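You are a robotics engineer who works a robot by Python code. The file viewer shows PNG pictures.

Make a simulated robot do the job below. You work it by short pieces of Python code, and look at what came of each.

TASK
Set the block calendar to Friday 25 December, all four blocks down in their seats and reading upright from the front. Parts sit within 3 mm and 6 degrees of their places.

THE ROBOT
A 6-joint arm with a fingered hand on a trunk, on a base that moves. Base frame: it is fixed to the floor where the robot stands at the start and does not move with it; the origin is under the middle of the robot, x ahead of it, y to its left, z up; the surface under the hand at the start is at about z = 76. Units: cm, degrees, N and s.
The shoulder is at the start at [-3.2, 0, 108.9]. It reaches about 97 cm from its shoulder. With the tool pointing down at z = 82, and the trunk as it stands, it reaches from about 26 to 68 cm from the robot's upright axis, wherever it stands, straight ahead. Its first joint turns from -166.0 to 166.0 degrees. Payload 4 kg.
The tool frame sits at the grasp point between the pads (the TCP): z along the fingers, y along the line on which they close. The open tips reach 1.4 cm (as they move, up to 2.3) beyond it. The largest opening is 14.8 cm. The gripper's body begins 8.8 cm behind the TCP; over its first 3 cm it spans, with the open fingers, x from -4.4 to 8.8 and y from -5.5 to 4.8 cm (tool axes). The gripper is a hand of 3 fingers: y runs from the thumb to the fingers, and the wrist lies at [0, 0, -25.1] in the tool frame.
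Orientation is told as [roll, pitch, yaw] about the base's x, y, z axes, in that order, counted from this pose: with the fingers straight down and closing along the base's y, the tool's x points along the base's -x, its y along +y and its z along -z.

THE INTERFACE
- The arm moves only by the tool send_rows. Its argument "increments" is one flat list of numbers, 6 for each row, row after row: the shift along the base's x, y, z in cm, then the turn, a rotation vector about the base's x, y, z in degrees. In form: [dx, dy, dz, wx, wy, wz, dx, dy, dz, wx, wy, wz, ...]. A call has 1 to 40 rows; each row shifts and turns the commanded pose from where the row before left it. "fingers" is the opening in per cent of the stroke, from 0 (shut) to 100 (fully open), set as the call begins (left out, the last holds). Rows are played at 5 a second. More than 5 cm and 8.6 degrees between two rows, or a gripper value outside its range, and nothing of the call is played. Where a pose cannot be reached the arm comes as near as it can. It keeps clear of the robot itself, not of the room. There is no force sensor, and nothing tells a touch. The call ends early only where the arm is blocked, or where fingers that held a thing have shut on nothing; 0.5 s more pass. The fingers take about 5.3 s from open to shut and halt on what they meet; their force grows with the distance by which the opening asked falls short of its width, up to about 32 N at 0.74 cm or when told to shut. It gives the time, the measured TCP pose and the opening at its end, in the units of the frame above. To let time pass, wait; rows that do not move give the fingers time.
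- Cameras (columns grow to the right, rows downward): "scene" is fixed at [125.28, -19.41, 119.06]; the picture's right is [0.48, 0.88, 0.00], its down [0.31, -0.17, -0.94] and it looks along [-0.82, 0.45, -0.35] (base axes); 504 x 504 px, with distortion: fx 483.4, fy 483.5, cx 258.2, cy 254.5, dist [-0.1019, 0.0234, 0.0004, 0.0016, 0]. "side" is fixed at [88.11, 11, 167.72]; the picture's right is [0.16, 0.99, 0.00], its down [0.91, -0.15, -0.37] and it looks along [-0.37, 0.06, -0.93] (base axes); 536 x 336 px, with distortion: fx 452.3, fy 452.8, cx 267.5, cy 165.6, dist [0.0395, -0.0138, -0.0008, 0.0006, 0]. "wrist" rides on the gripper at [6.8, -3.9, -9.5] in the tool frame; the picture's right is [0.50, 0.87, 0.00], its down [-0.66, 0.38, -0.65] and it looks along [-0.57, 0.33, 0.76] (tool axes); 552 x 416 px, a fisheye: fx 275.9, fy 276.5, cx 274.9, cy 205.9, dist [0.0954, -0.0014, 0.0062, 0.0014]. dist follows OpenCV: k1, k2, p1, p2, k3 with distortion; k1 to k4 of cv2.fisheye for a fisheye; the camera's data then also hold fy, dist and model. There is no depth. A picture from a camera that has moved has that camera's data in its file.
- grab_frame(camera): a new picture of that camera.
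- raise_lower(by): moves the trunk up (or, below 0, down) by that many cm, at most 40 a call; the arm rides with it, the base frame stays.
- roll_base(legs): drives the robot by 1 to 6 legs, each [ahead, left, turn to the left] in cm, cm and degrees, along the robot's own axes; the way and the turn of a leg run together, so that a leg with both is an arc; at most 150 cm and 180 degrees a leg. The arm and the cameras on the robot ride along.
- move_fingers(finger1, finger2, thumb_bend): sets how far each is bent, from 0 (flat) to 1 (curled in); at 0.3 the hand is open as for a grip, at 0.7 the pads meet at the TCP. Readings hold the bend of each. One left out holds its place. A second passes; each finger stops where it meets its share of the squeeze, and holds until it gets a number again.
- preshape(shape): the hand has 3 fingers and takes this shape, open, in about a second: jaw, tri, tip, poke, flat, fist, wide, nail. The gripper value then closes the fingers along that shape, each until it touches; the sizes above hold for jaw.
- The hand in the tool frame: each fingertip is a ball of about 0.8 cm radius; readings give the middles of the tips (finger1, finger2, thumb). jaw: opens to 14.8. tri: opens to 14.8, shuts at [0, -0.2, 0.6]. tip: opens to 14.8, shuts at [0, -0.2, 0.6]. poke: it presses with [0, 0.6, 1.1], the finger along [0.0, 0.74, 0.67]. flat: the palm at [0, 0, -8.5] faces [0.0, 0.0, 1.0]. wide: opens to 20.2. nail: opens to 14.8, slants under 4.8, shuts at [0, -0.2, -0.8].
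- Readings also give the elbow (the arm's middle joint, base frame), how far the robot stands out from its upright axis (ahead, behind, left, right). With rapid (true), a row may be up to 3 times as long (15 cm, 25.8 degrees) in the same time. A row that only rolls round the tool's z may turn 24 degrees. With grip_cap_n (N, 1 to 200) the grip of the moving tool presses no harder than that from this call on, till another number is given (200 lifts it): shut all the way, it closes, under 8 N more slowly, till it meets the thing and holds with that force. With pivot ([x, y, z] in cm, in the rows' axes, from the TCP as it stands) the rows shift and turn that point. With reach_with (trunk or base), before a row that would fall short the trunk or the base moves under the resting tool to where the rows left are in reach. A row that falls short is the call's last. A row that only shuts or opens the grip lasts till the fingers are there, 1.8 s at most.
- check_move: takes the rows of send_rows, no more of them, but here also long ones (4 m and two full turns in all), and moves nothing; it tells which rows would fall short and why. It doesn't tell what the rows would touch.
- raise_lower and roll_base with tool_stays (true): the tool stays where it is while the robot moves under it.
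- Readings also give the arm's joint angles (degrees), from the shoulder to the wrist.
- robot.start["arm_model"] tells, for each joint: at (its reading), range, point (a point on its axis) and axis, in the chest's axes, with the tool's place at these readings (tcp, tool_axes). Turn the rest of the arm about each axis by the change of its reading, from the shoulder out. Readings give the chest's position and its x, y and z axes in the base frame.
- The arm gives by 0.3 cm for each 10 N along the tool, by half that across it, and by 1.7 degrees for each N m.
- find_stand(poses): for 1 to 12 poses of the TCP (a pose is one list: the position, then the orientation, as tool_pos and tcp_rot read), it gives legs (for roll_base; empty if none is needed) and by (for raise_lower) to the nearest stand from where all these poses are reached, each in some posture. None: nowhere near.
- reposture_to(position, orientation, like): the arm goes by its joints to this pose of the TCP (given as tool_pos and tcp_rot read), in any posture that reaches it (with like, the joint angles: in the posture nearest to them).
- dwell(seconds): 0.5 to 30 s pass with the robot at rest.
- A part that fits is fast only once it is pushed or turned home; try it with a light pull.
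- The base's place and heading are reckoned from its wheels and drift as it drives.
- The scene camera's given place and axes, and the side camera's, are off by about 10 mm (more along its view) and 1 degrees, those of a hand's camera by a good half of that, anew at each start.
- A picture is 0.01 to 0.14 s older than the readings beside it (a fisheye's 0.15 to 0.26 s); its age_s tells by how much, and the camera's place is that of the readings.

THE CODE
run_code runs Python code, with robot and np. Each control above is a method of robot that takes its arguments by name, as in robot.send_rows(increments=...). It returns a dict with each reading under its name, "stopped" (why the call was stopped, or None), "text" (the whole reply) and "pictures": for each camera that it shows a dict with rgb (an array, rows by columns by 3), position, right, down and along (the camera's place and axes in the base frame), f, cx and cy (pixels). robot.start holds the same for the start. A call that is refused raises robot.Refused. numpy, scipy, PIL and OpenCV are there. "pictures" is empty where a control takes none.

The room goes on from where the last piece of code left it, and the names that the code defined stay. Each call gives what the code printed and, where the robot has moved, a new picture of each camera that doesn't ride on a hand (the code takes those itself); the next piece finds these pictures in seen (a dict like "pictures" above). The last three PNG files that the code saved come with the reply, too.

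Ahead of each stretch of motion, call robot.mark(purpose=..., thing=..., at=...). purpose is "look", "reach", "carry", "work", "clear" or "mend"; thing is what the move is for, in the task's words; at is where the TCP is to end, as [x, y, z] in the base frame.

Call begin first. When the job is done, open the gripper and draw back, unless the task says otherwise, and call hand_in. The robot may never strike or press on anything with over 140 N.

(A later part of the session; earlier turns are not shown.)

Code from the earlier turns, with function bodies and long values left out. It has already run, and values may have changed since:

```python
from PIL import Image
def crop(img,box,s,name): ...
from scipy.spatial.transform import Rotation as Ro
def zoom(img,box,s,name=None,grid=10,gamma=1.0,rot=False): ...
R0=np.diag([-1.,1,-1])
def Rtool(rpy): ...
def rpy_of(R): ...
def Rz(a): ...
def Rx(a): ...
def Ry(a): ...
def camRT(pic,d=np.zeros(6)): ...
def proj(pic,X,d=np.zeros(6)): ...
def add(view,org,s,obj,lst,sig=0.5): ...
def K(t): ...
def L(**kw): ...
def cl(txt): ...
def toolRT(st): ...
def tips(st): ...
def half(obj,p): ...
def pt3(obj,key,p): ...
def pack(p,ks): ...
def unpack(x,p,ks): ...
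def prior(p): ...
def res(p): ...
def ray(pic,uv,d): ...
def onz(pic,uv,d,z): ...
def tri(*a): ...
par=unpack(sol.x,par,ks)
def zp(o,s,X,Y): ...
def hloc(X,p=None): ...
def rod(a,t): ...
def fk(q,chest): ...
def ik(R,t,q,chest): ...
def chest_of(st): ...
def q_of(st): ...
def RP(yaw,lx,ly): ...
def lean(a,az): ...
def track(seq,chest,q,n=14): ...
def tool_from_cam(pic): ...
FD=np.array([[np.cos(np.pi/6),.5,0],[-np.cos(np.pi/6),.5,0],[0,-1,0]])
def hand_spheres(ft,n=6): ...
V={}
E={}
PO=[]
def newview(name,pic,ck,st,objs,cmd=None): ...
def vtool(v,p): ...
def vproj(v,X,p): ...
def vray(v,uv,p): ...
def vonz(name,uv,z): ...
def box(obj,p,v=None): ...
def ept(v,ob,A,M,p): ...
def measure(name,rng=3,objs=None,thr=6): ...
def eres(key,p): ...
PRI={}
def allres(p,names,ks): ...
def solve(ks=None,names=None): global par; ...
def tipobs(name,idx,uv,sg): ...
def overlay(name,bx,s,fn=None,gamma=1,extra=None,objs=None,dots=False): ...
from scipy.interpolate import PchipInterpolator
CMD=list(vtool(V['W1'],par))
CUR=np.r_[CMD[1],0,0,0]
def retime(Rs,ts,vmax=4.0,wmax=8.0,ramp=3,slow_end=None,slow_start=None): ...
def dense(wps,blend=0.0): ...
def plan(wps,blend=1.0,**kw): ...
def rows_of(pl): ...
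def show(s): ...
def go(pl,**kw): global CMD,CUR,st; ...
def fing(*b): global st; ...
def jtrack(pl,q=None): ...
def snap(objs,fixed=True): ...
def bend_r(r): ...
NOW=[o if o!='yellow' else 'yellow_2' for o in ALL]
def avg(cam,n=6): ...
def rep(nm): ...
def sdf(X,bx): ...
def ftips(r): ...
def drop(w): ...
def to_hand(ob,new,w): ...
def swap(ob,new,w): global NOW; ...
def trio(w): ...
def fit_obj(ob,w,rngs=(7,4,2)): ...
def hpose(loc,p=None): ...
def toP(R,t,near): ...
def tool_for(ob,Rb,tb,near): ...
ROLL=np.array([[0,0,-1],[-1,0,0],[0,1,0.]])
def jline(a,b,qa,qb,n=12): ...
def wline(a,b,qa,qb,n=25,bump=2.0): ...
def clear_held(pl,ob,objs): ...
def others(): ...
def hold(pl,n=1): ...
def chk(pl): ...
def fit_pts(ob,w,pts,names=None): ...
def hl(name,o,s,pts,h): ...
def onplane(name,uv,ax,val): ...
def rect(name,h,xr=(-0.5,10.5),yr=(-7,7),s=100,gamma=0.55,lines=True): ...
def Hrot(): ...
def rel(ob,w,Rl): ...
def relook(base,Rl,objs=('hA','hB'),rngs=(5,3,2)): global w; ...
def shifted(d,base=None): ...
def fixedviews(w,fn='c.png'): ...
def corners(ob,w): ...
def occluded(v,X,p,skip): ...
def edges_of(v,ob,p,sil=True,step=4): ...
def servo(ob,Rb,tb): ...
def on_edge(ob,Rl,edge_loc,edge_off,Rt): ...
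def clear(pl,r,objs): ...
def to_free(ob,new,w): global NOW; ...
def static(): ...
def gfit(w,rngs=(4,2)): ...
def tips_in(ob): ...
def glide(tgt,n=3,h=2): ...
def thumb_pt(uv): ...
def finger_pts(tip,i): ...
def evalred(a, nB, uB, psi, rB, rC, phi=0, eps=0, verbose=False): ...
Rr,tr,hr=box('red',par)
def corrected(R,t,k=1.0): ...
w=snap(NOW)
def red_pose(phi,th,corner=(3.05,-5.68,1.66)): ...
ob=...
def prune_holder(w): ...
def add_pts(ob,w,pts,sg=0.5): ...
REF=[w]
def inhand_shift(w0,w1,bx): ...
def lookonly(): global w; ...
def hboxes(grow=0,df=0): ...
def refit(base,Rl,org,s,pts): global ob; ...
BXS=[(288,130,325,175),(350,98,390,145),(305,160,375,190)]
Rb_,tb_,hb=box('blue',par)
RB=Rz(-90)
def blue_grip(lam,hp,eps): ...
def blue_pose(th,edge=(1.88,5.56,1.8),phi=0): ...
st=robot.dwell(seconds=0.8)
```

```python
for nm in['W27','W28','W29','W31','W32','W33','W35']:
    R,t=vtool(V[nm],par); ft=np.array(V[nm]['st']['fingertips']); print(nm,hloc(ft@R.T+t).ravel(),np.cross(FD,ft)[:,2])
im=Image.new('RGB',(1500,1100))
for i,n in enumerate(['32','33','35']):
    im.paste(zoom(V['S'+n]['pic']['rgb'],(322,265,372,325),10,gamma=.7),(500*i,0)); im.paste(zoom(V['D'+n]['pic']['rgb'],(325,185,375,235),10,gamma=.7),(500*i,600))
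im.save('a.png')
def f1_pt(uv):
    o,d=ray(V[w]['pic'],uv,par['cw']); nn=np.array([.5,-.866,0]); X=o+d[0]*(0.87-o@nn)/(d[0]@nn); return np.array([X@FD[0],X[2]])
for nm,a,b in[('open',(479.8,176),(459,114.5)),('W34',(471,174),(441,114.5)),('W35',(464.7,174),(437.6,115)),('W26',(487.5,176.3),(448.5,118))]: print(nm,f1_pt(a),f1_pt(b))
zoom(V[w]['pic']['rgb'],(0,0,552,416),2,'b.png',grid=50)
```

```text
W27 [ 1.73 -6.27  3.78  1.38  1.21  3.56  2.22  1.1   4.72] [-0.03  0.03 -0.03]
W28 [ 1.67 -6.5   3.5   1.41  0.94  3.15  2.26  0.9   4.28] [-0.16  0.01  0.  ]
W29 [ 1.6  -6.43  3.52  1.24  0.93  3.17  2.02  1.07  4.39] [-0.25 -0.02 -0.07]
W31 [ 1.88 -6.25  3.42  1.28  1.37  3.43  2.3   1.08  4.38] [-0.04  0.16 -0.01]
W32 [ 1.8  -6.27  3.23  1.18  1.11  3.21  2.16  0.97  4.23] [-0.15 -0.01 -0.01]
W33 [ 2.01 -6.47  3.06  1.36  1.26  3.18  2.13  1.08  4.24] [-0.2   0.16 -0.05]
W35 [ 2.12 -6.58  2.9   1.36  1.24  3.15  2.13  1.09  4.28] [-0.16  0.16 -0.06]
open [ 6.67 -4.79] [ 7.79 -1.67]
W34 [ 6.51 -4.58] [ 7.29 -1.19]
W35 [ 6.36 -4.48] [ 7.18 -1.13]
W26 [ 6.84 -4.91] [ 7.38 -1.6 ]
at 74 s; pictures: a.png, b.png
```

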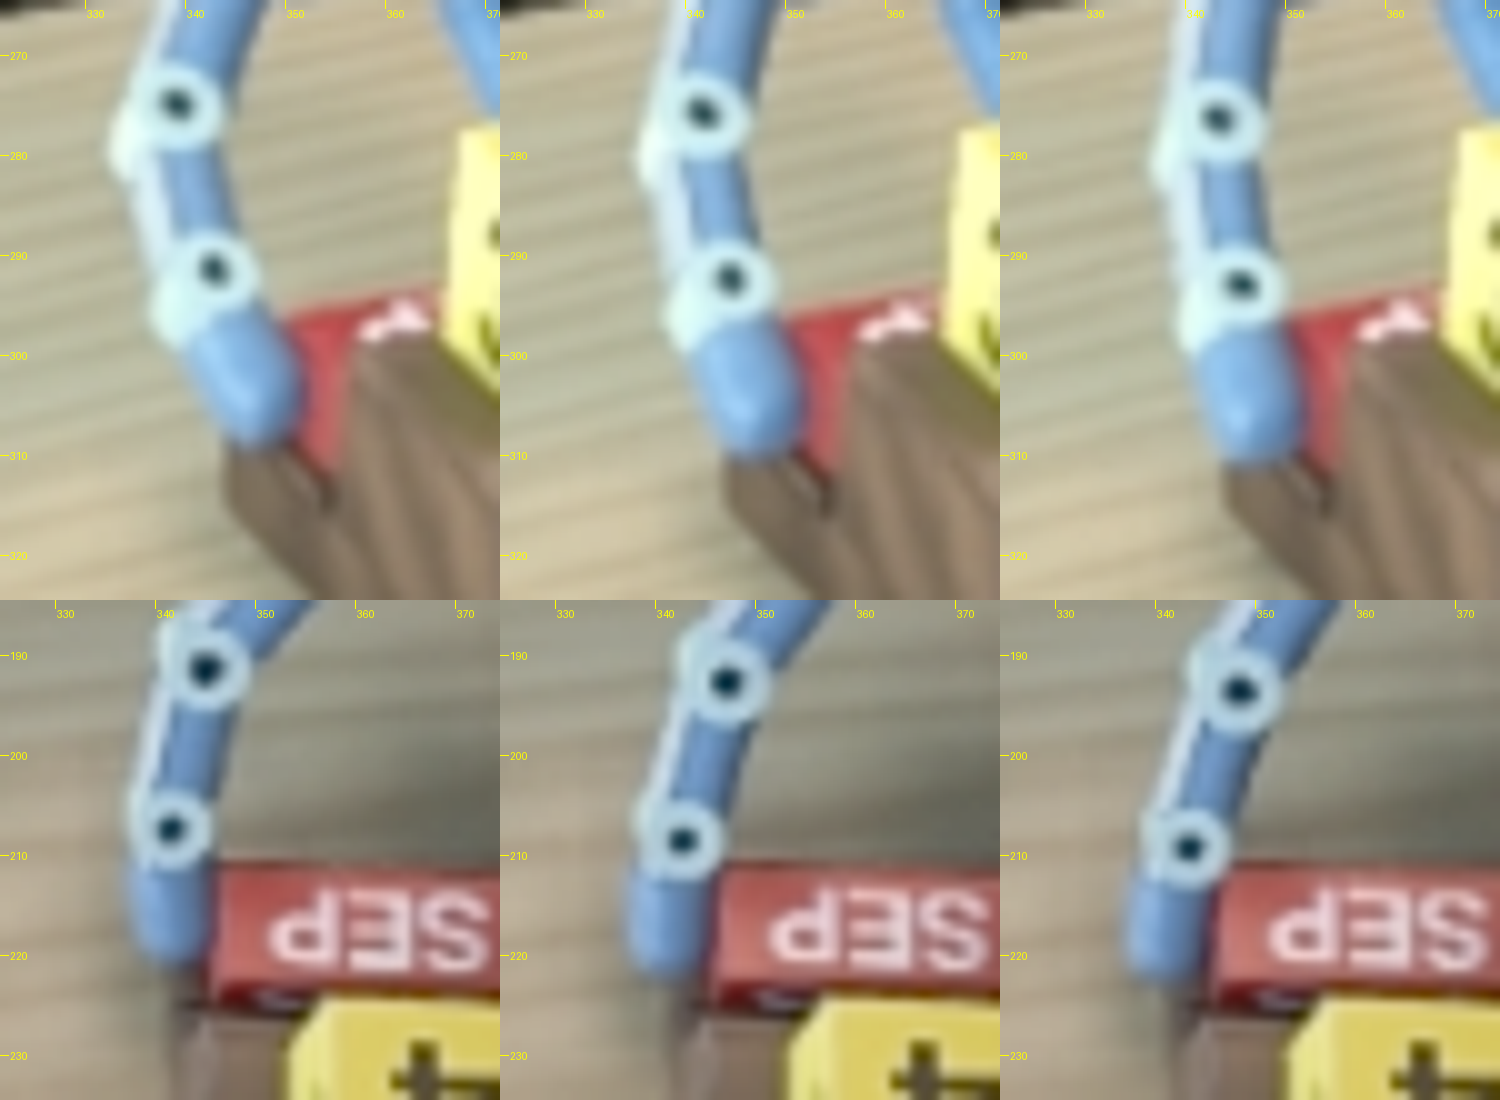

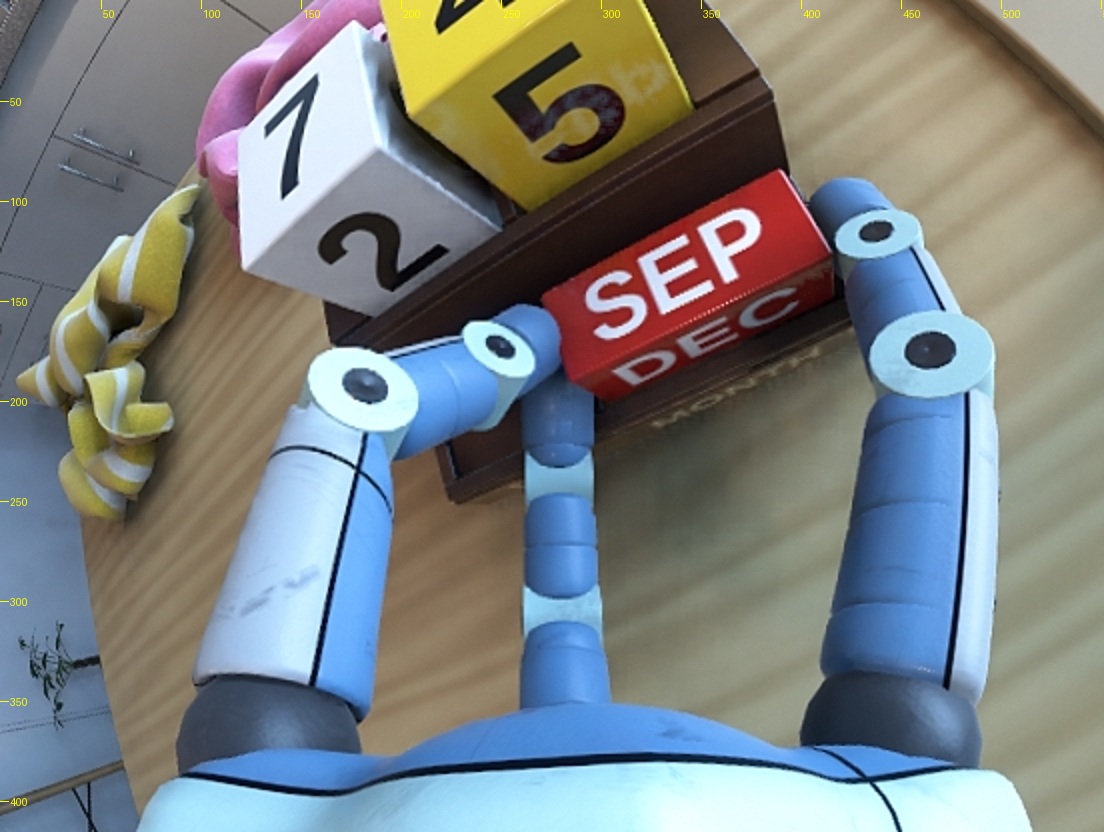

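```python
fing(0.305,0.678,0.655)
lookonly(); overlay(w,(240,65,480,235),5,'a.png',gamma=0.7)
R,t=vtool(V[w],par); print(hloc(np.array(st['fingertips'])@R.T+t))
```

```text
{'t': 75.0, 'tool_pos': [68.13, 36.89, 79.99], 'tcp_rot': [-52.2, 19.4, 94.8], 'finger_gap': 7.67, 'bend': [0.28, 0.7, 0.65], 'fingertips': [[7.2, 4.0, 0.64], [-1.06, 0.39, 0.31], [0.06, -1.57, 0.52]], 'joint angles': [-35.7, 47.0, 0.0, 114.2, 53.6, -51.4, 140.7], 'chest position': [10.59, 14.27, 109.38], 'stopped': None}
r [8.24 1.11 1.57]
d [ 0.01 -0.08  0.16 -0.42  0.47 -0.3 ] err [-0.1  -0.25  0.06]
W36 {'white_f': '82 -0.10/0.24', 'yellow_f': '37 0.12/0.29', 'red_f': '52 -0.13/0.37', 'hA': '6 -0.57/0.57', 'hB': '1 0.13/0.13'}
[[ 1.58 -7.68  3.23]
 [ 0.89  1.32  3.28]
 [ 2.38  1.17  4.99]]
at 75 s; pictures: scene, side, a.png
```

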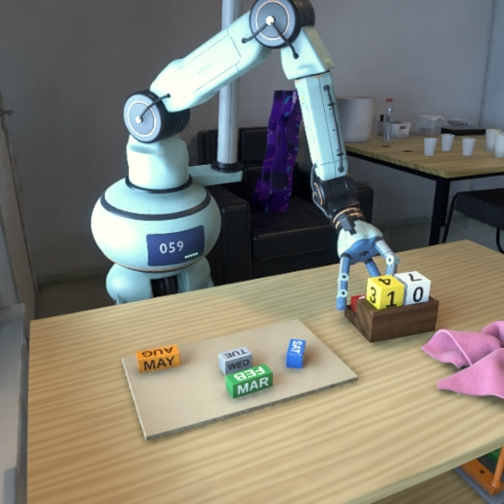

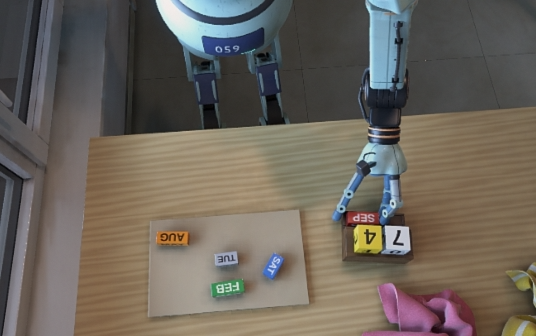

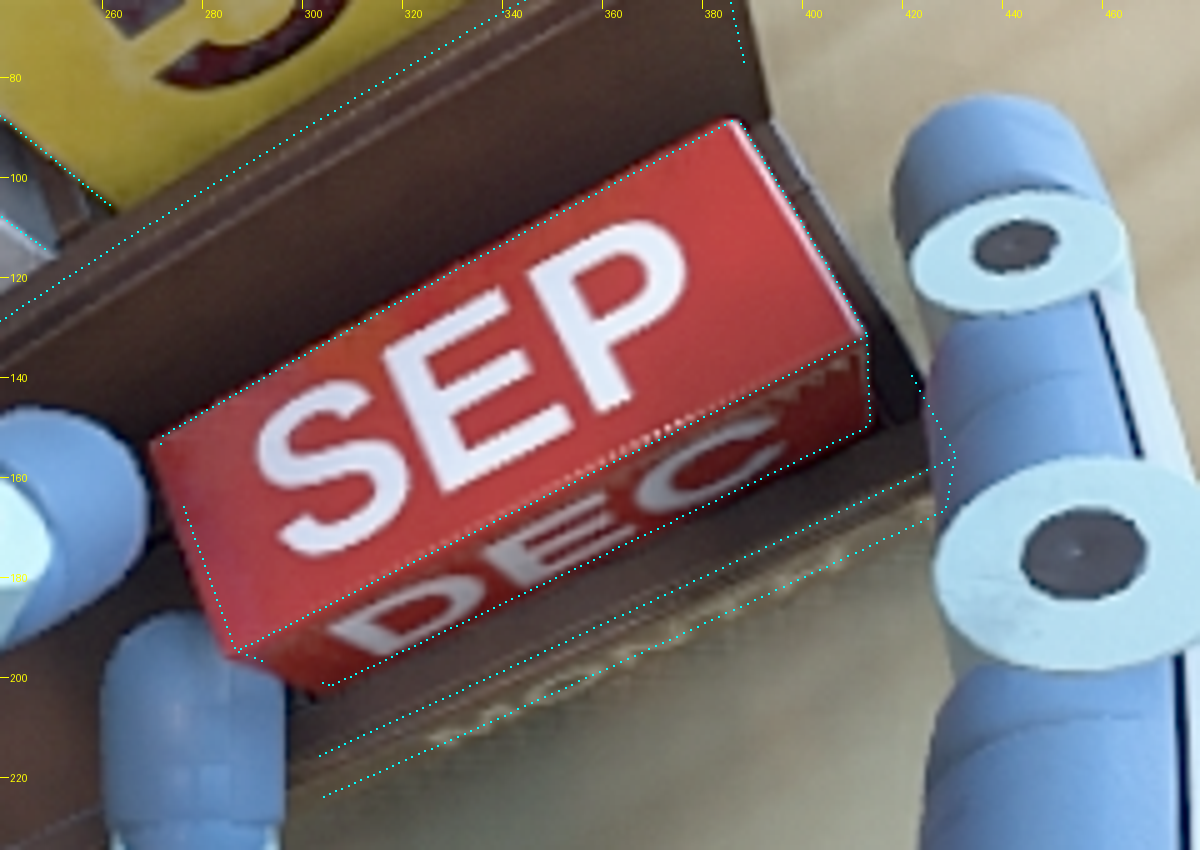

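```python
for k in [k for k in E if k[1]=='red_f']: E.pop(k)
par['d'+w]=np.zeros(6)
for r in(5,3,1.5): measure(w,r,['white_f','yellow_f','hA','hB']); prune_holder(w); solve(['d'+w],[w])
print(par['d'+w]); rep(w)
RC=[(k,zp((240,65),5,x,y)) for k,x,y in[('++-',736,117),('-+-',147,445),('+++',866,336),('-++',226,654)]]
add_pts('red_f',w,RC); fit_obj('red_f',w,(2,1.5)); rel('red_f',w,ROLL); print(corners('red_f',w)); overlay(w,(240,65,480,235),5,'a.png',gamma=0.7,dots=True)
LAM=20; Rg,tg_=blue_grip(LAM,1.72,2.0); gB=toP(Rb_@Rg,Rb_@tg_+tb_,-190); hovB=gB.copy(); hovB[:3]+=Rb_@[-0.4,0,3.8]; print(gB)
a0=shifted([-0.05,0.45,0.3]); a1=shifted([-0.9,0.55,2.2]); a2=shifted([-2,0.5,5]); b=hovB+[-1,0,3,0,0,0]
wp=wline(a2,b,q_of(st),[5,41,99,45,23,55],bump=2.5)
pl=plan([a0,a1]+wp+[hovB],blend=0.35,slow_start=0.6,slow_end=1.2); J=jtrack(pl); print(len(pl),J[:,3:6].T.round(0))
print(clear(dense([CUR]+list(pl))[::4],[8.1,1.2,1.6],NOW),clear(dense([CUR]+list(pl))[8::4],[8.1,1.2,1.6],NOW)); chk(pl)
```

```text
[ 0.15 -0.06  0.06 -0.02  0.09  0.25]
W36 {'white_f': '81 -0.02/0.20', 'yellow_f': '48 0.04/0.19', 'hA': '9 -0.51/0.62', 'hB': '15 -0.22/0.24'}
red_f [68.19 33.63 79.02] [  91.92   -0.47 -103.2 ] par [ 68.19  33.63  79.02  63.39 -80.64 -77.47] sd [0.01 0.01 0.03 0.77 0.78 0.58]
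red_f centre [ 1.93 -2.53  3.02] bottom centre [ 1.96 -2.54  1.84] rot [-0.49 -1.92 -0.83]
[[ 0.74 -5.59  1.82]
 [ 0.83  0.55  1.77]
 [ 3.1  -5.62  1.9 ]
 [ 3.19  0.51  1.85]]
[  72.26   15.72   79.08 -190.67  -14.49  -13.92]
[-39.  39. 118.  60. -51. 136.] [  5.  32. 102.  35.  28.  66.]
17 [[ 55.  55.  57.  58.  59.  56.  53.  50.  48.  45.  42.  40.  38.  35.  36.  37.  37.]
 [-51. -51. -51. -51. -47. -38. -30. -21. -12.  -4.   4.  12.  20.  27.  27.  27.  26.]
 [140. 139. 139. 137. 133. 125. 117. 110. 102.  95.  88.  80.  74.  67.  65.  64.  64.]]
{'white_f': 1.42, 'yellow_f': 2.03, 'red_f': 0.1, 'orange': 15.37, 'gray': 6.47, 'green': 3.72, 'blue': 2.39, 'board': 4.49, 'table': 2.09, 'holder': -0.01} {'white_f': 1.51, 'yellow_f': 2.03, 'red_f': 0.33, 'orange': 15.37, 'gray': 6.47, 'green': 3.72, 'blue': 2.39, 'board': 4.49, 'table': 2.43, 'holder': 0.32}
every row is in reach
at 75 s; pictures: scene, side, a.png
```

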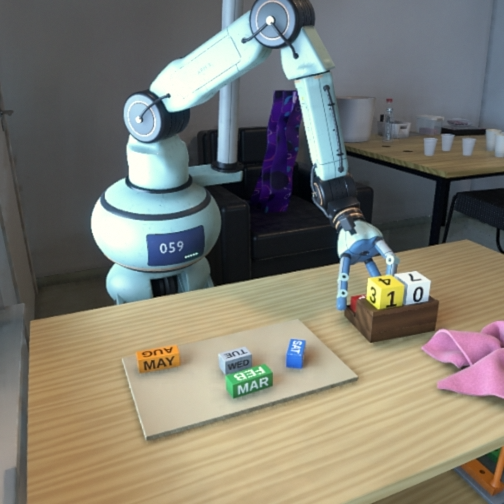

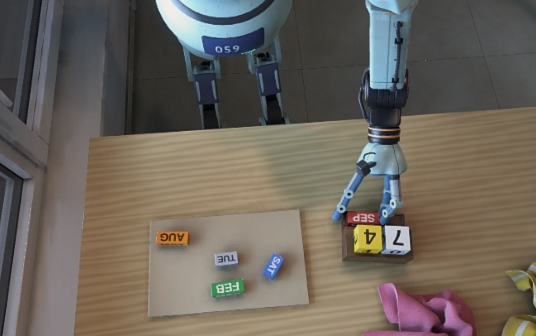

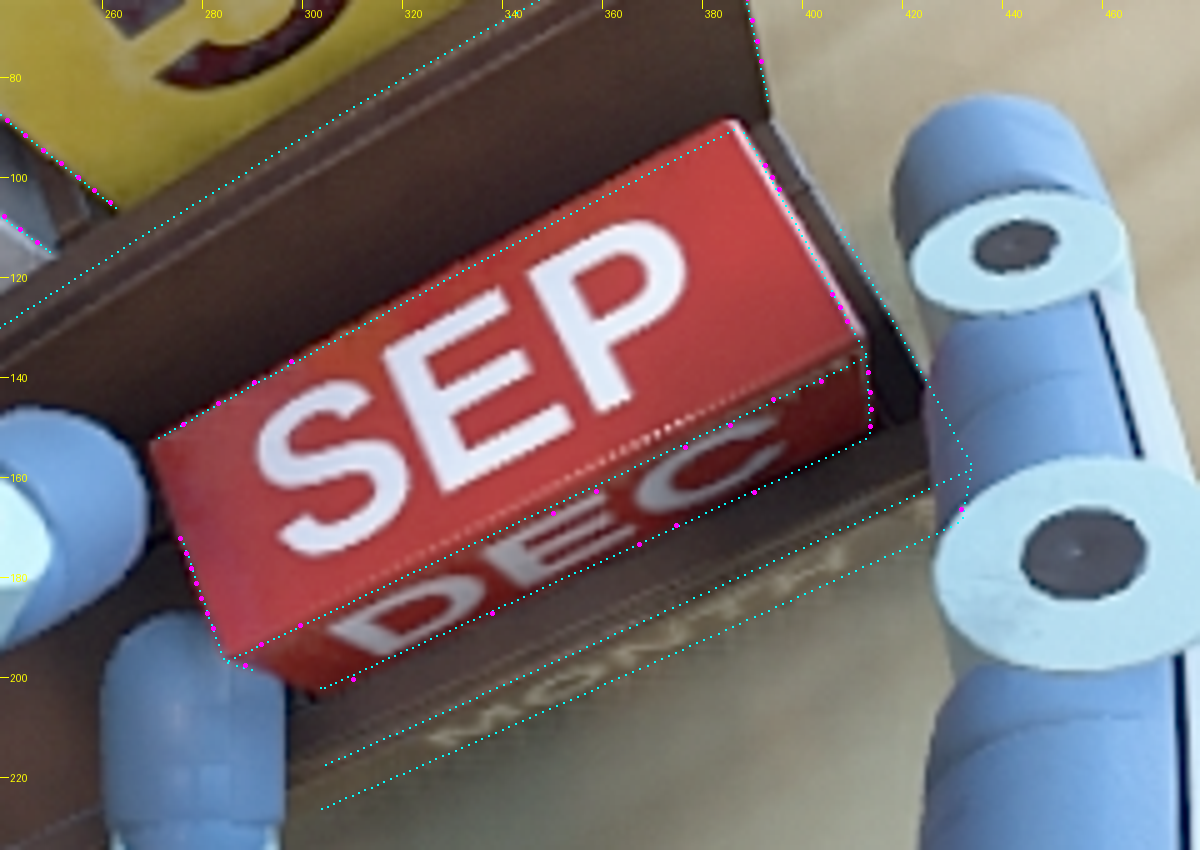

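```python
for k in [k for k in E if k[1]=='red_f']: E.pop(k)
PO.pop()
par['red_f']=np.r_[hpose([1.92,-2.54,1.8+hr[1]]),np.degrees(Ro.from_matrix(Hrot()@ROLL).as_rotvec())]; PRI['red_f']=(par['red_f'].copy(),np.array([.3,.3,.3,4,4,4]))
LAM=17; Rg,tg_=blue_grip(LAM,1.75,2.0); gB=toP(Rb_@Rg,Rb_@tg_+tb_,-190); hovB=gB.copy(); hovB[:3]+=Rb_@[-0.5,0,3.4]
a0=shifted([-0.03,0.65,0.25]); a1=shifted([-0.9,0.7,2.2]); a2=shifted([-2,0.6,5]); b=hovB+[-1,0,3,0,0,0]
wp=wline(a2,b,q_of(st),[5,41,99,45,23,55],bump=2.5)
pl=plan([a0,a1]+wp+[hovB],blend=0.2,slow_start=0.5,slow_end=1.2); print(len(pl),(pl[:4,:3]-CUR[:3])@Hrot())
if chk(pl):
    robot.mark(purpose='reach',thing='blue weekday block (FRI)',at=[float(x) for x in gB[:3]])
    go(pl); fing(bend_r(6.4),bend_r(1.05),bend_r(1.05)); w=snap(NOW); overlay(w,(0,0,552,416),2,'a.png'); fixedviews(w)
```

```text
[-39.  40. 118.  60. -51. 136.] [  4.  32. 100.  27.  29.  74.]
17 [[-0.01  0.17  0.07]
 [-0.06  0.57  0.29]
 [-0.48  0.68  1.25]
 [-1.16  0.68  2.86]]
every row is in reach
{'t': 78.9, 'tool_pos': [72.04, 15.88, 82.36], 'tcp_rot': [-14.0, 10.1, 168.2], 'finger_gap': 7.72, 'bend': [0.3, 0.67, 0.65], 'fingertips': [[7.17, 4.12, 0.62], [-1.16, 0.61, 0.51], [-0.04, -1.8, 0.6]], 'joint angles': [3.6, 37.2, 0.0, 97.6, 29.3, 27.1, 71.8], 'chest position': [10.62, 14.29, 109.38], 'stopped': None}
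rows 17 err [ 0.15 -0.19 -0.16] [ 0.09 -0.04  0.06]
{'t': 80.2, 'tool_pos': [72.03, 15.88, 82.38], 'tcp_rot': [-14.0, 10.1, 168.2], 'finger_gap': 6.65, 'bend': [0.34, 0.68, 0.68], 'fingertips': [[6.54, 3.79, 0.69], [-1.06, 0.64, 0.63], [0.01, -1.27, 0.6]], 'joint angles': [3.6, 37.1, 0.0, 97.7, 29.3, 27.0, 71.8], 'chest position': [10.61, 14.29, 109.38], 'stopped': None}
r [7.56 1.24 1.27]
at 80 s; pictures: scene, side, a.png, c.png
```

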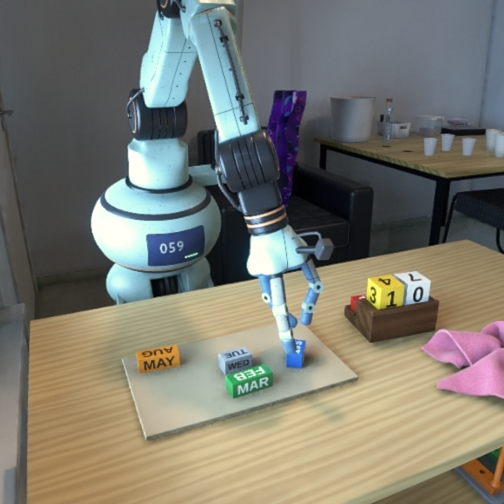

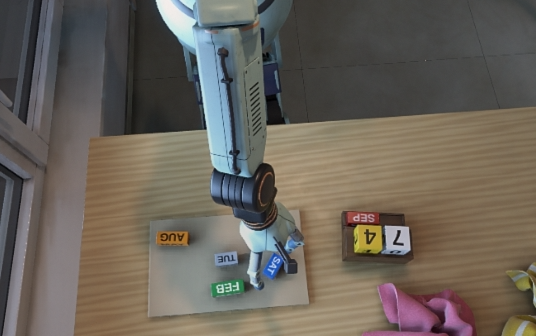

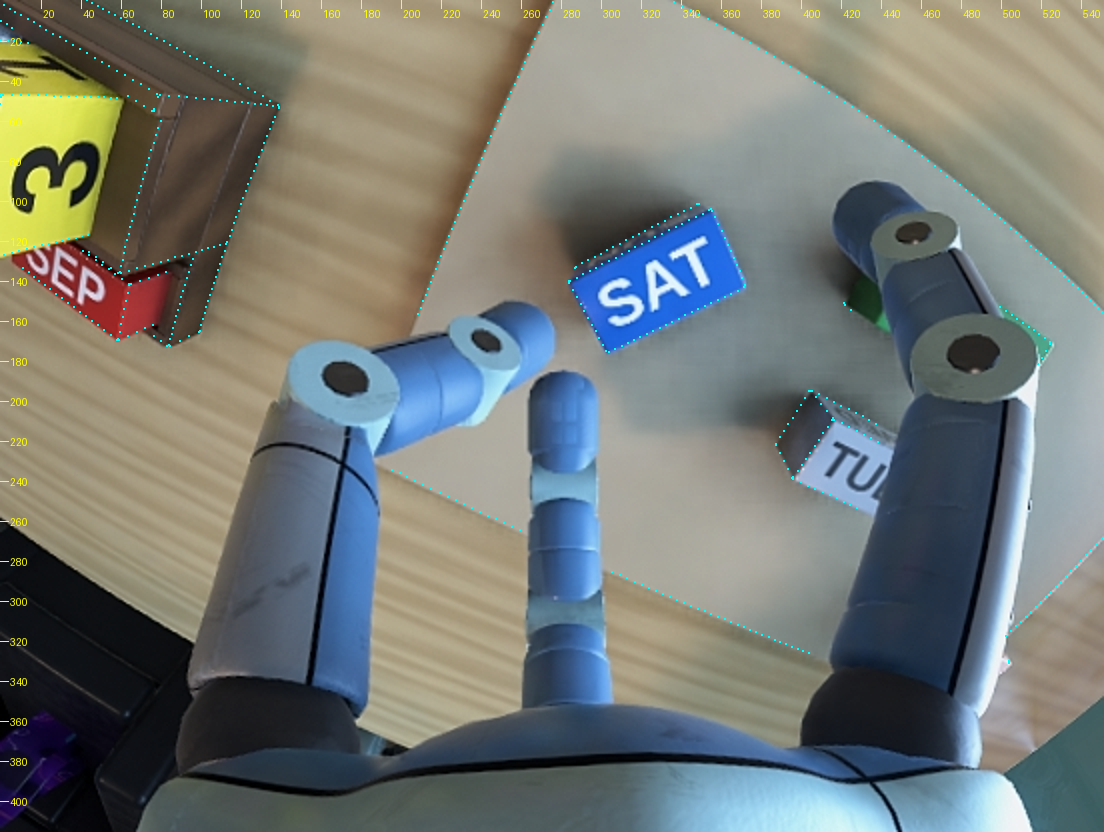

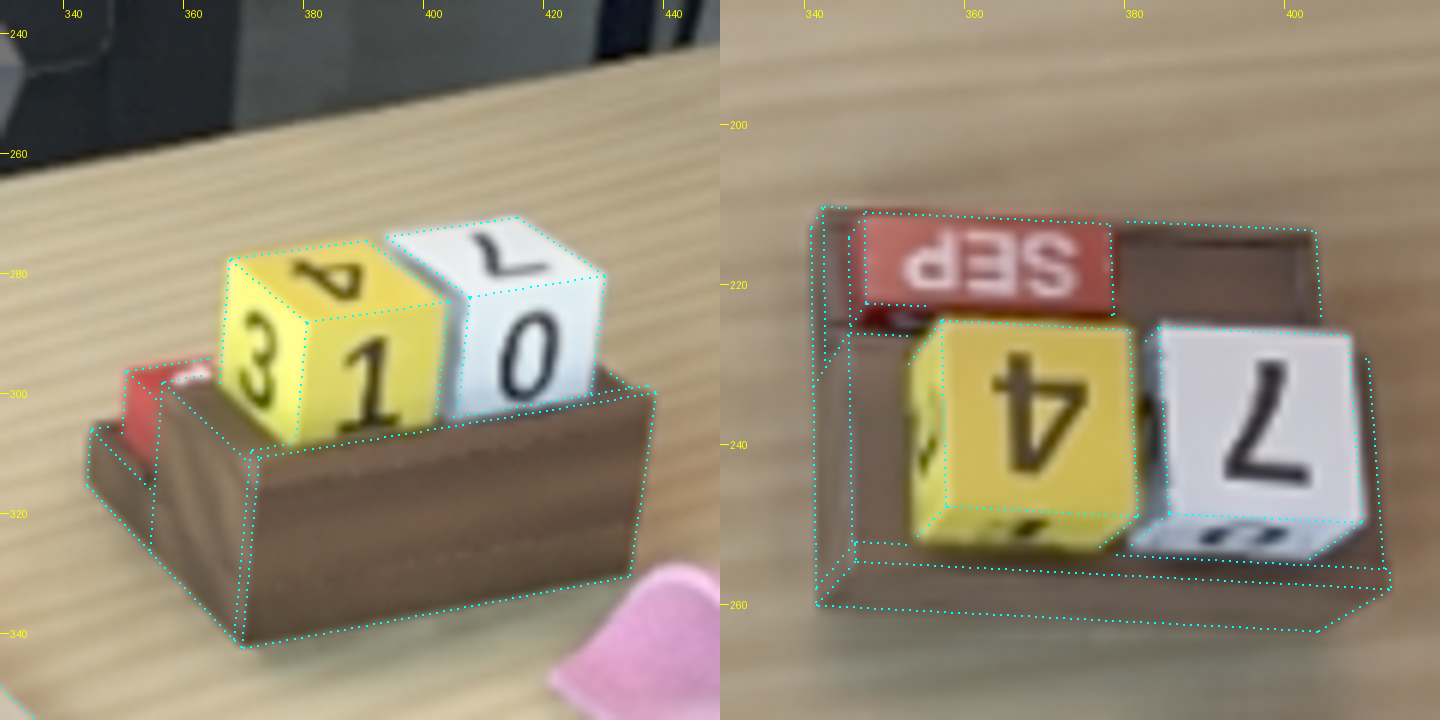

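```python
for r in (4,2): measure(w,r,['blue','gray','green','board']); solve(['d'+w],[w])
solve(['d'+w,'blue']); print(par['blue'],par['d'+w],vtool(V[w],par)[1]-CMD[1]); rep(w)
Rb_,tb_,hb=box('blue',par)
gB=corrected(Rb_@Rg,Rb_@(tg_+[-0.25,0,0.0])+tb_,1.0); p1=gB.copy(); p1[:3]+=Rb_@[-0.2,0,0.8]
pl=hold(plan([p1,gB],blend=0.2,vmax=1.3,slow_end=0.5),2); c=clear(dense([CUR]+list(pl))[::8],[7.5,1.2,1.2],NOW); print(c)
if min(c.values())>0.1:
    go(pl); w=snap(NOW)
    for r in (4,2): measure(w,r,['blue','gray','green','board']); solve(['d'+w],[w])
    R,t=vtool(V[w],par); print((np.array(st['fingertips'])@R.T+t-tb_)@Rb_+hb, (t-tb_)@Rb_-tg_); overlay(w,(150,30,502,290),3,'a.png',gamma=.8)
    overlay('S'+w[1:],(230,290,350,400),7,'b.png')
```

```text
[ 74.24  14.3  -40.42] [ 0.01  0.03 -0.08  0.03 -0.01 -0.1 ] [ 0.03 -0.19 -0.22]
W37 {'blue': '52 0.01/0.10', 'gray': '24 -0.06/0.07', 'green': '10 -0.05/0.29', 'board': '25 -0.24/0.24'}
{'white_f': 14.61, 'yellow_f': 9.55, 'red_f': 10.92, 'orange': 14.67, 'gray': 5.17, 'green': 2.4, 'blue': 0.42, 'board': 0.87, 'table': 1.68, 'holder': 8.47}
{'t': 81.9, 'tool_pos': [72.05, 15.91, 79.19], 'tcp_rot': [-14.0, 10.1, 168.2], 'finger_gap': 5.75, 'bend': [0.39, 0.68, 0.68], 'fingertips': [[5.72, 3.23, 0.63], [-1.06, 0.64, 0.63], [0.01, -1.27, 0.6]], 'joint angles': [3.6, 40.9, 0.0, 96.9, 32.5, 24.5, 68.3], 'chest position': [10.61, 14.29, 109.38], 'stopped': None}
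rows 8 err [-0.01 -0.19 -0.15] [ 0.2  -0.16  0.12]
[[ 6.03  1.13  1.9 ]
 [-1.13  0.09  1.32]
 [-1.16  2.17  1.99]] [-0.3  -0.08 -0.04]
at 82 s; pictures: scene, side, a.png, b.png
```

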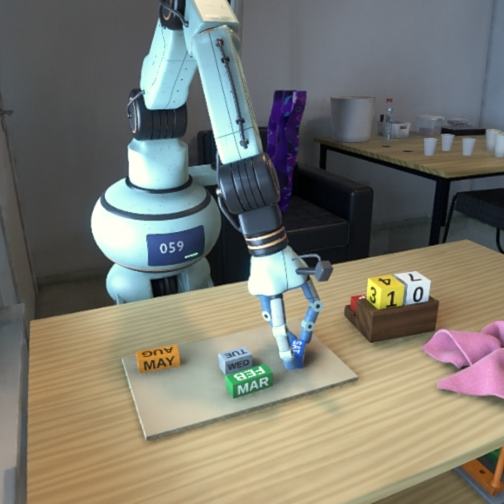

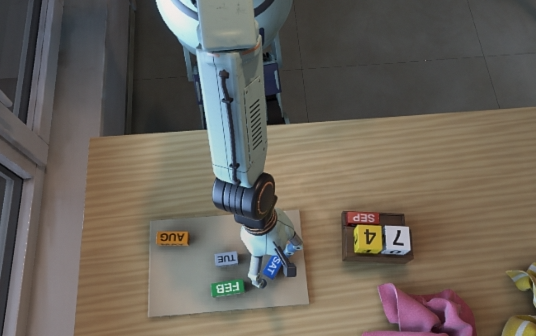

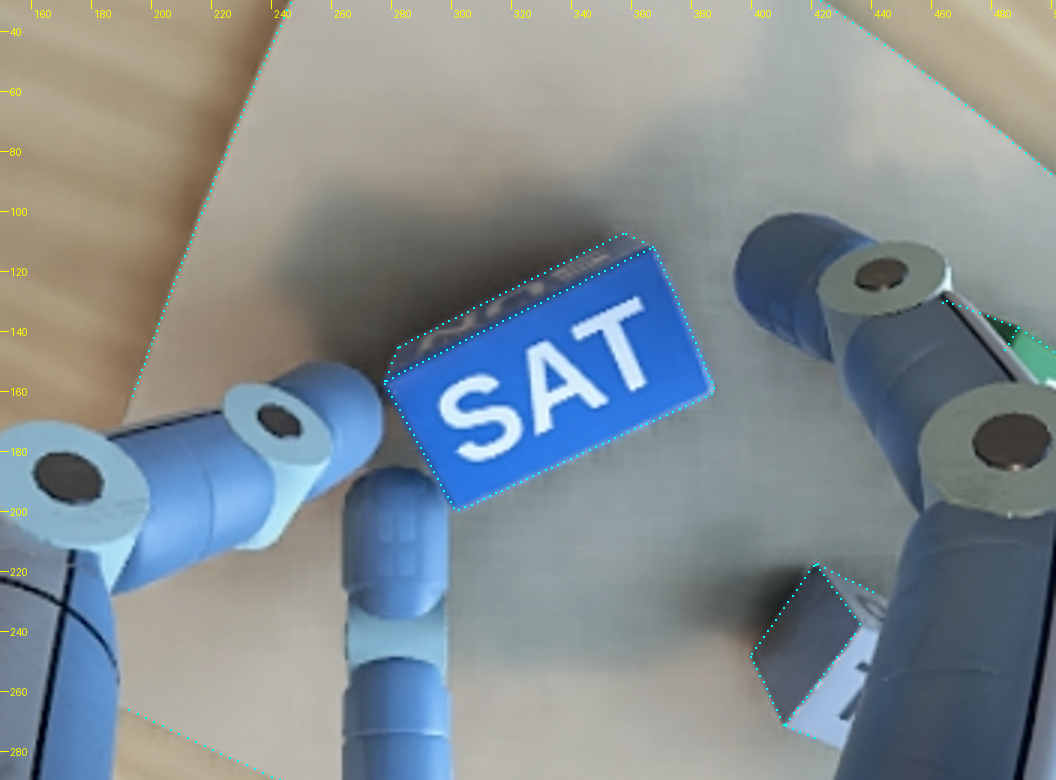

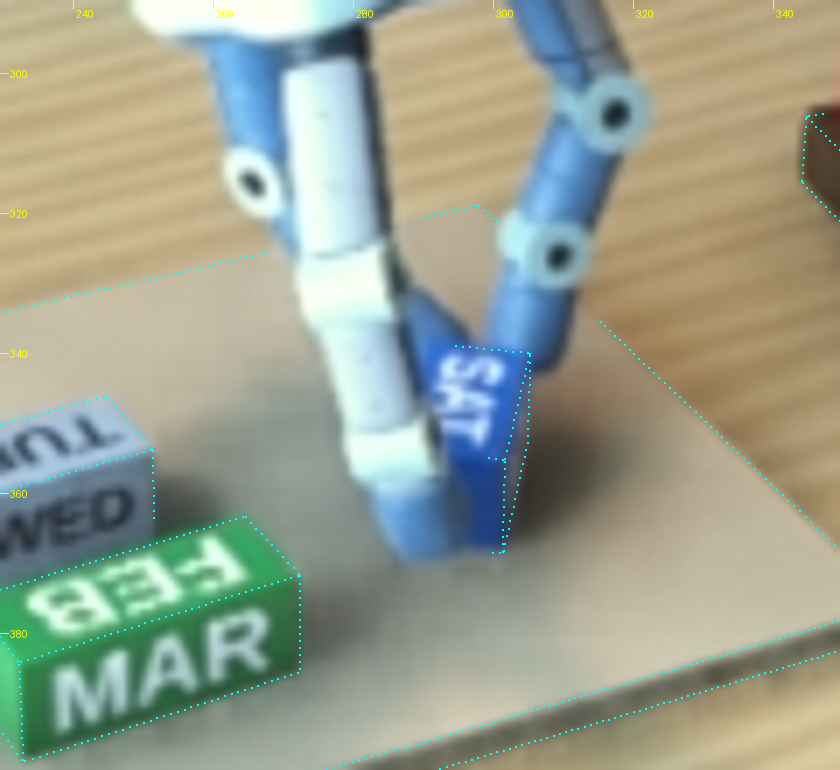

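```python
fing(bend_r(4.3),0.70,0.70)
if (np.array(st['fingertips'])*FD).sum(1)[0]>5.45:
    st=robot.dwell(seconds=0.7); show(st); print((np.array(st['fingertips'])*FD).sum(1))
ob=relook('blue',np.eye(3),rngs=(7,3,2)); print(tips_in(ob)+hb); overlay(w,(240,65,440,235),6,'a.png',gamma=.8,dots=True)
```

```text
{'t': 83.2, 'tool_pos': [72.06, 15.91, 79.2], 'tcp_rot': [-14.0, 10.1, 168.2], 'finger_gap': 4.16, 'bend': [0.46, 0.7, 0.68], 'fingertips': [[4.57, 2.5, 0.68], [-0.79, 0.25, 0.58], [-0.02, -0.86, 0.5]], 'joint angles': [3.6, 40.9, 0.0, 96.9, 32.5, 24.5, 68.3], 'chest position': [10.61, 14.29, 109.38], 'stopped': None}
r [5.21 0.81 0.86]
blue_h20 [74.52 14.14 78.05] [ -0.71 -14.16 -35.88] par [  2.58   1.53   1.23 156.99  32.19  -9.3 ] sd [0.06 0.04 0.09 1.12 1.55 2.66]
d [ 0.03 -0.03 -0.03  0.12 -0.1  -0.09]
W39 {'yellow_f': '1 -0.61/0.61', 'red_f': '26 -0.60/0.60', 'orange': '3 0.19/0.19', 'gray': '15 -0.27/0.28', 'green': '25 -0.24/0.24', 'hA': '12 -0.42/0.42', 'hB': '22 -0.40/0.40', 'blue_h20': '30 0.02/0.20'}
blue_h20 centre [ 12.28 -20.21   2.05] bottom centre [ 12.54 -20.34   0.9 ] rot [ -3.62 -13.84 -23.49]
[[ 4.45  0.98  1.28]
 [-1.25  0.75  2.39]
 [-0.94  1.99  2.82]]
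at 83 s; pictures: scene, side, a.png
```

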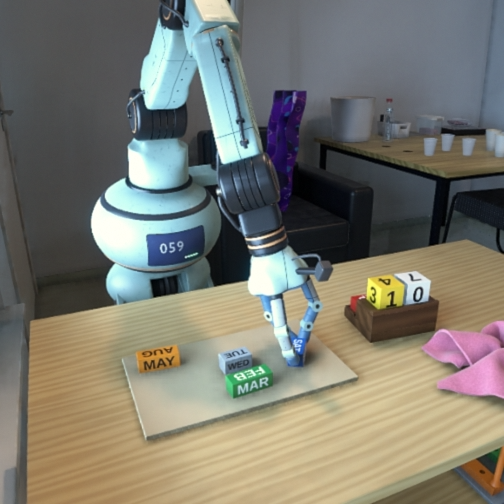

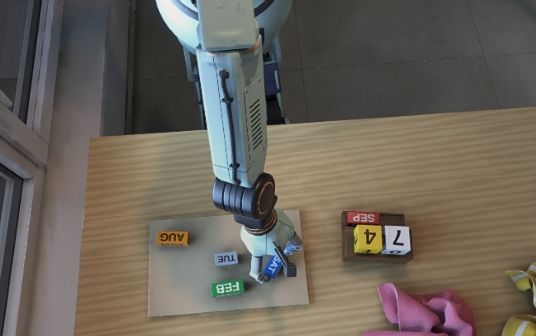

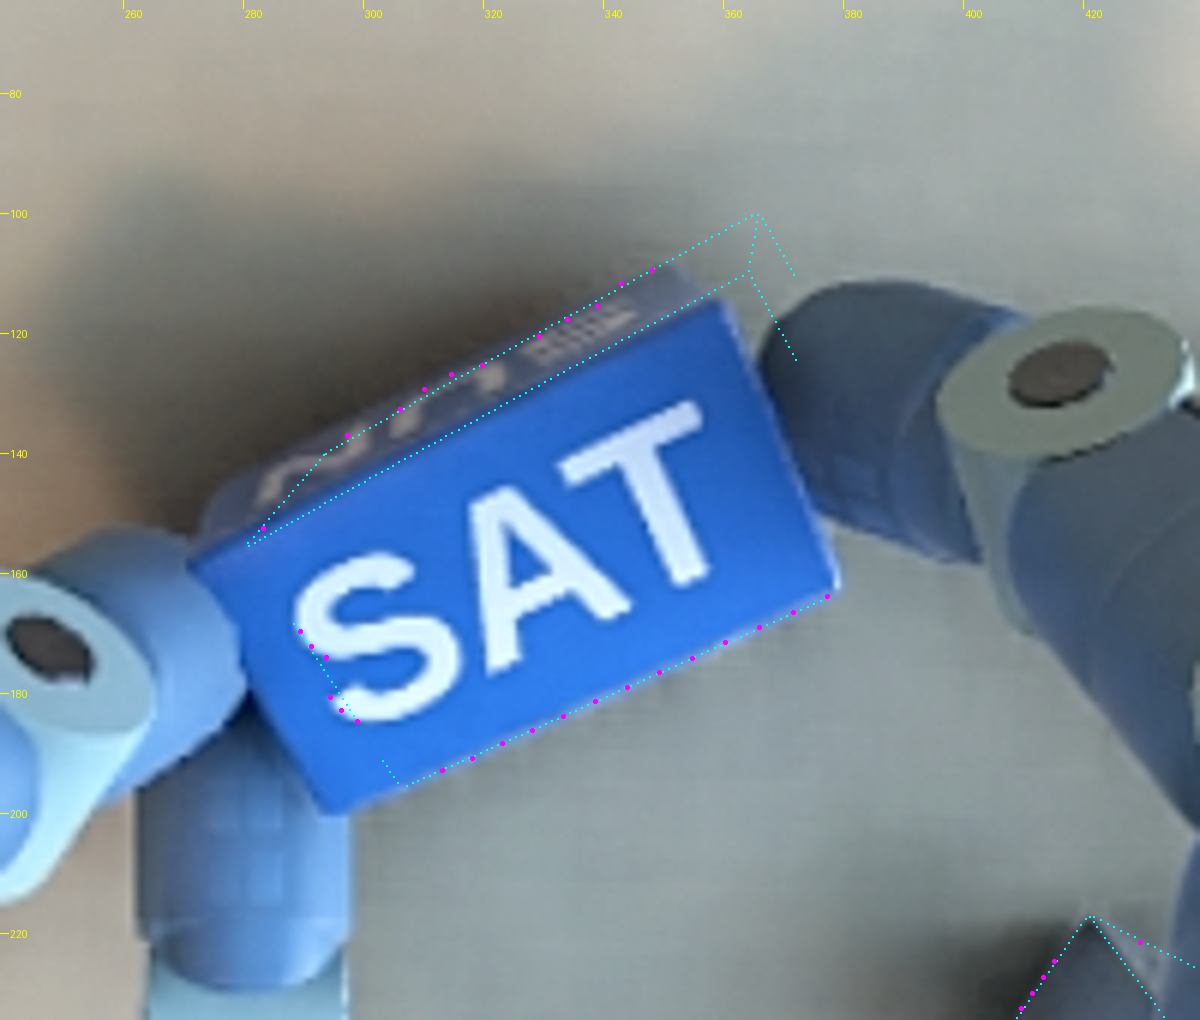

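```python
for k in [k for k in E if k[1]==ob or (k[0]==w and k[1] in('red_f','yellow_f','hA','hB'))]: E.pop(k)
solve(['d'+w],[w])
R,t=vtool(V[w],par); par[ob]=np.r_[(tb_-t)@R-FD[0]*.3,np.degrees(Ro.from_matrix(R.T@Rb_).as_rotvec())]; PRI[ob]=(par[ob].copy(),np.ones(6))
refit('blue',np.eye(3),(240,65),6,[('+++',724,296),('-++',186,562),('+-+',843,588),('--+',324,820),('++-',670,262),('-+-',210,487)]); print(tips_in(ob)+hb)
tgt=tool_for(ob,*blue_pose(14,(1.75,5.45,3.0)),-252); print(tgt)
a=CUR+[0,0,5,0,0,0]; b=shifted([-1.8,0,3.2],tgt); m=shifted([-5,-9,4.5],tgt)
wp=np.array(wline(a,b,q_of(st),[-35,52,73,140,-52,40],bump=1.5)); s_=np.linspace(0,1,len(wp)); wp[:,:3]+=np.outer(np.sin(np.pi*s_),Hrot()@[-3.5,0,0])
pl=hold(plan(list(wp)+[tgt],blend=0.8,slow_end=0.7,slow_start=1.0),3); J=jtrack(pl); print(len(pl),J[:,3:6].T.round(0))
dn=dense([CUR]+list(pl))[::4]; print(clear(dn,[5.2,.82,.82],others()),clear_held(dn[8:],ob,[o for o in others() if o!='hA'])); chk(pl)
```

```text
blue_h21 [74.03 14.56 78.03] [  1.31   0.62 -41.16] par [  2.04   1.17   1.21 159.25  43.76   9.38] sd [0.02 0.02 0.04 0.51 0.53 0.86]
blue_h21 centre [ 11.71 -19.9    2.02] bottom centre [ 11.71 -19.87   0.84] rot [  1.43   0.27 -28.81]
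[[  9.23 -19.85   0.84]
 [ 10.37 -17.78   0.89]
 [ 13.05 -21.95   0.79]
 [ 14.19 -19.88   0.84]]
[[ 5.01  1.17  1.85]
 [-0.75  0.4   1.49]
 [-0.66  1.67  1.94]]
[  69.54   42.27   81.12 -249.67  -12.19   19.06]
[ 3. 35. 98. 27. 29. 75.] [-37.  47.  77. 145. -56.  38.]
20 [[ 31.  30.  29.  33.  48.  78.  45.  77.  96. 111. 124. 135. 144. 145. 145. 145. 145. 145. 145. 145.]
 [ 25.  26.  27.  25.  15.   6.  -6. -16. -25. -33. -41. -48. -54. -55. -55. -54. -54. -54. -54. -54.]
 [ 70.  71.  73.  73.  66.  46.  89.  68.  59.  53.  47.  43.  39.  38.  37.  37.  37.  37.  37.  37.]]
{'white_f': 2.31, 'yellow_f': 2.36, 'red_f': 1.31, 'orange': 14.79, 'gray': 5.05, 'green': 3.63, 'board': 0.93, 'table': 1.74, 'holder': 1.09} {'white_f': 1.84, 'yellow_f': 1.55, 'red_f': 0.7, 'orange': 16.18, 'gray': 5.42, 'green': 4.5, 'board': 2.23, 'hB': 1.36, 'hC': 5.62}
would fall short: row 7, 8, 9 (row 7: the arm can't take that pose from this posture; short by 3.0 cm and 6.0 degrees; another posture of the arm reaches the last pose; with reach_with the robot looks for a place from which the rows are in reach)
fingertips at the last pose, as now bent (base frame): [[68.8, 37.0, 81.8], [69.2, 42.4, 80.2], [70.5, 42.3, 80.6]]
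at 83 s; pictures: scene, side
```

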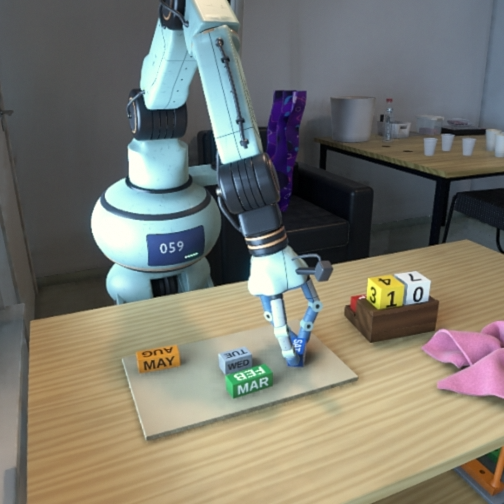

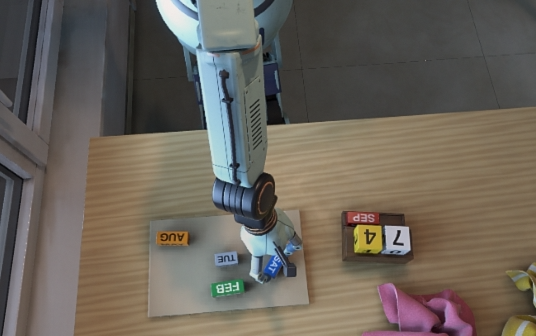

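```python
def wline2(a,b,qa,qb,bump,n=31,s0=0.42):
    chs=chest_of(st); qa,e1=ik(RP(*a[3:]),a[:3],qa,chs); qb,e2=ik(RP(*b[3:]),b[:3],qb,chs); o=[a]
    prof=PchipInterpolator([0,s0,0.8,1],[0,0.12,0.75,1])
    for s in np.linspace(0,1,n)[1:-1]:
        q=qa+(qb-qa)*s; d=(qb-qa)[3]*(prof(s)-s); q[3]+=d; q[5]-=d; tt=a[:3]+(b[:3]-a[:3])*s+np.array(bump)*4*s*(1-s)
        for i in range(12):
            R,t,ps,ax=fk(q,chs); q[:3]+=np.degrees(np.linalg.solve(np.cross(ax[:3],t-ps[:3]).T,tt-t))
        u,_,vt=np.linalg.svd(R); o.append(toP(u@vt,tt,o[-1][3]))
    return o+[b]
wp=wline2(a,b,q_of(st),[-35,52,73,140,-52,40],Hrot()@[-3.5,0,1.5])
pl=hold(plan(list(wp)+[tgt],blend=0.6,vmax=3.2,wmax=7,slow_end=0.7,slow_start=1.0),3); J=jtrack(pl); print(len(pl),J[:,3:6].T.round(0))
dn=dense([CUR]+list(pl))[::4]; c1=clear(dn,[5.2,.82,.82],others()); c2=clear_held(dn[8:],ob,[o for o in others() if o!='hA']); print(c1,c2)
BXS=[(287,150,320,190),(330,128,362,166)]
if chk(pl) and min(c1.values())>0.6 and min(c2.values())>0.6:
    robot.mark(purpose='carry',thing='blue weekday block (FRI)',at=[float(x) for x in tgt[:3]-[0,0,1.2]])
    go(pl); lookonly(); print([inhand_shift(REF[0],w,b) for b in BXS]); print(corners(ob,w))
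    overlay(w,(240,65,440,235),6,'a.png',gamma=0.7); overlay(w,(0,0,552,416),2,'b.png',gamma=0.7); rect(w,2.18,(-0.5,4.5)).save('c.png')
```

```text
22 [[ 31.  30.  28.  27.  29.  32.  37.  44.  62.  83. 101. 116. 126. 136. 144. 145. 145. 145. 145. 145. 145. 145.]
 [ 25.  26.  27.  25.  17.   9.   1.  -9. -18. -26. -32. -39. -44. -50. -55. -55. -55. -54. -54. -54. -54. -54.]
 [ 70.  71.  73.  78.  84.  89.  93.  94.  85.  72.  60.  51.  46.  42.  39.  38.  37.  37.  37.  37.  37.  37.]]
{'white_f': 2.31, 'yellow_f': 2.4, 'red_f': 1.32, 'orange': 14.79, 'gray': 5.05, 'green': 3.63, 'board': 0.93, 'table': 1.74, 'holder': 1.1} {'white_f': 1.85, 'yellow_f': 1.34, 'red_f': 0.7, 'orange': 16.18, 'gray': 5.42, 'green': 4.5, 'board': 2.36, 'hB': 1.37, 'hC': 5.5}
every row is in reach
{'t': 87.7, 'tool_pos': [69.65, 42.24, 80.89], 'tcp_rot': [-5.1, 22.0, 109.4], 'finger_gap': 4.1, 'bend': [0.46, 0.7, 0.7], 'fingertips': [[4.54, 2.52, 0.71], [-0.66, 0.66, 0.43], [-0.01, -0.7, 0.53]], 'joint angles': [-35.3, 52.1, 0.0, 72.7, 144.9, -54.3, 37.2], 'chest position': [10.62, 14.29, 109.38], 'stopped': None}
rows 22 err [ 0.11 -0.03 -0.23] [ 0.09 -0.01  0.07]
d [ 0.   -0.04  0.03 -0.01  0.06  0.01] err [-0.02 -0.11 -0.23]
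W40 {'white_f': '38 0.09/0.12', 'yellow_f': '14 -0.16/0.17', 'red_f': '36 0.02/0.18', 'hB': '10 0.04/0.08'}
[array([3.58, 1.04, 0.96]), array([ 2.63, -1.25,  0.91])]
[[0.57 5.33 2.77]
 [0.58 1.1  3.83]
 [2.94 5.34 2.77]
 [2.95 1.11 3.82]]
at 88 s; pictures: scene, side, a.png, b.png, c.png
```

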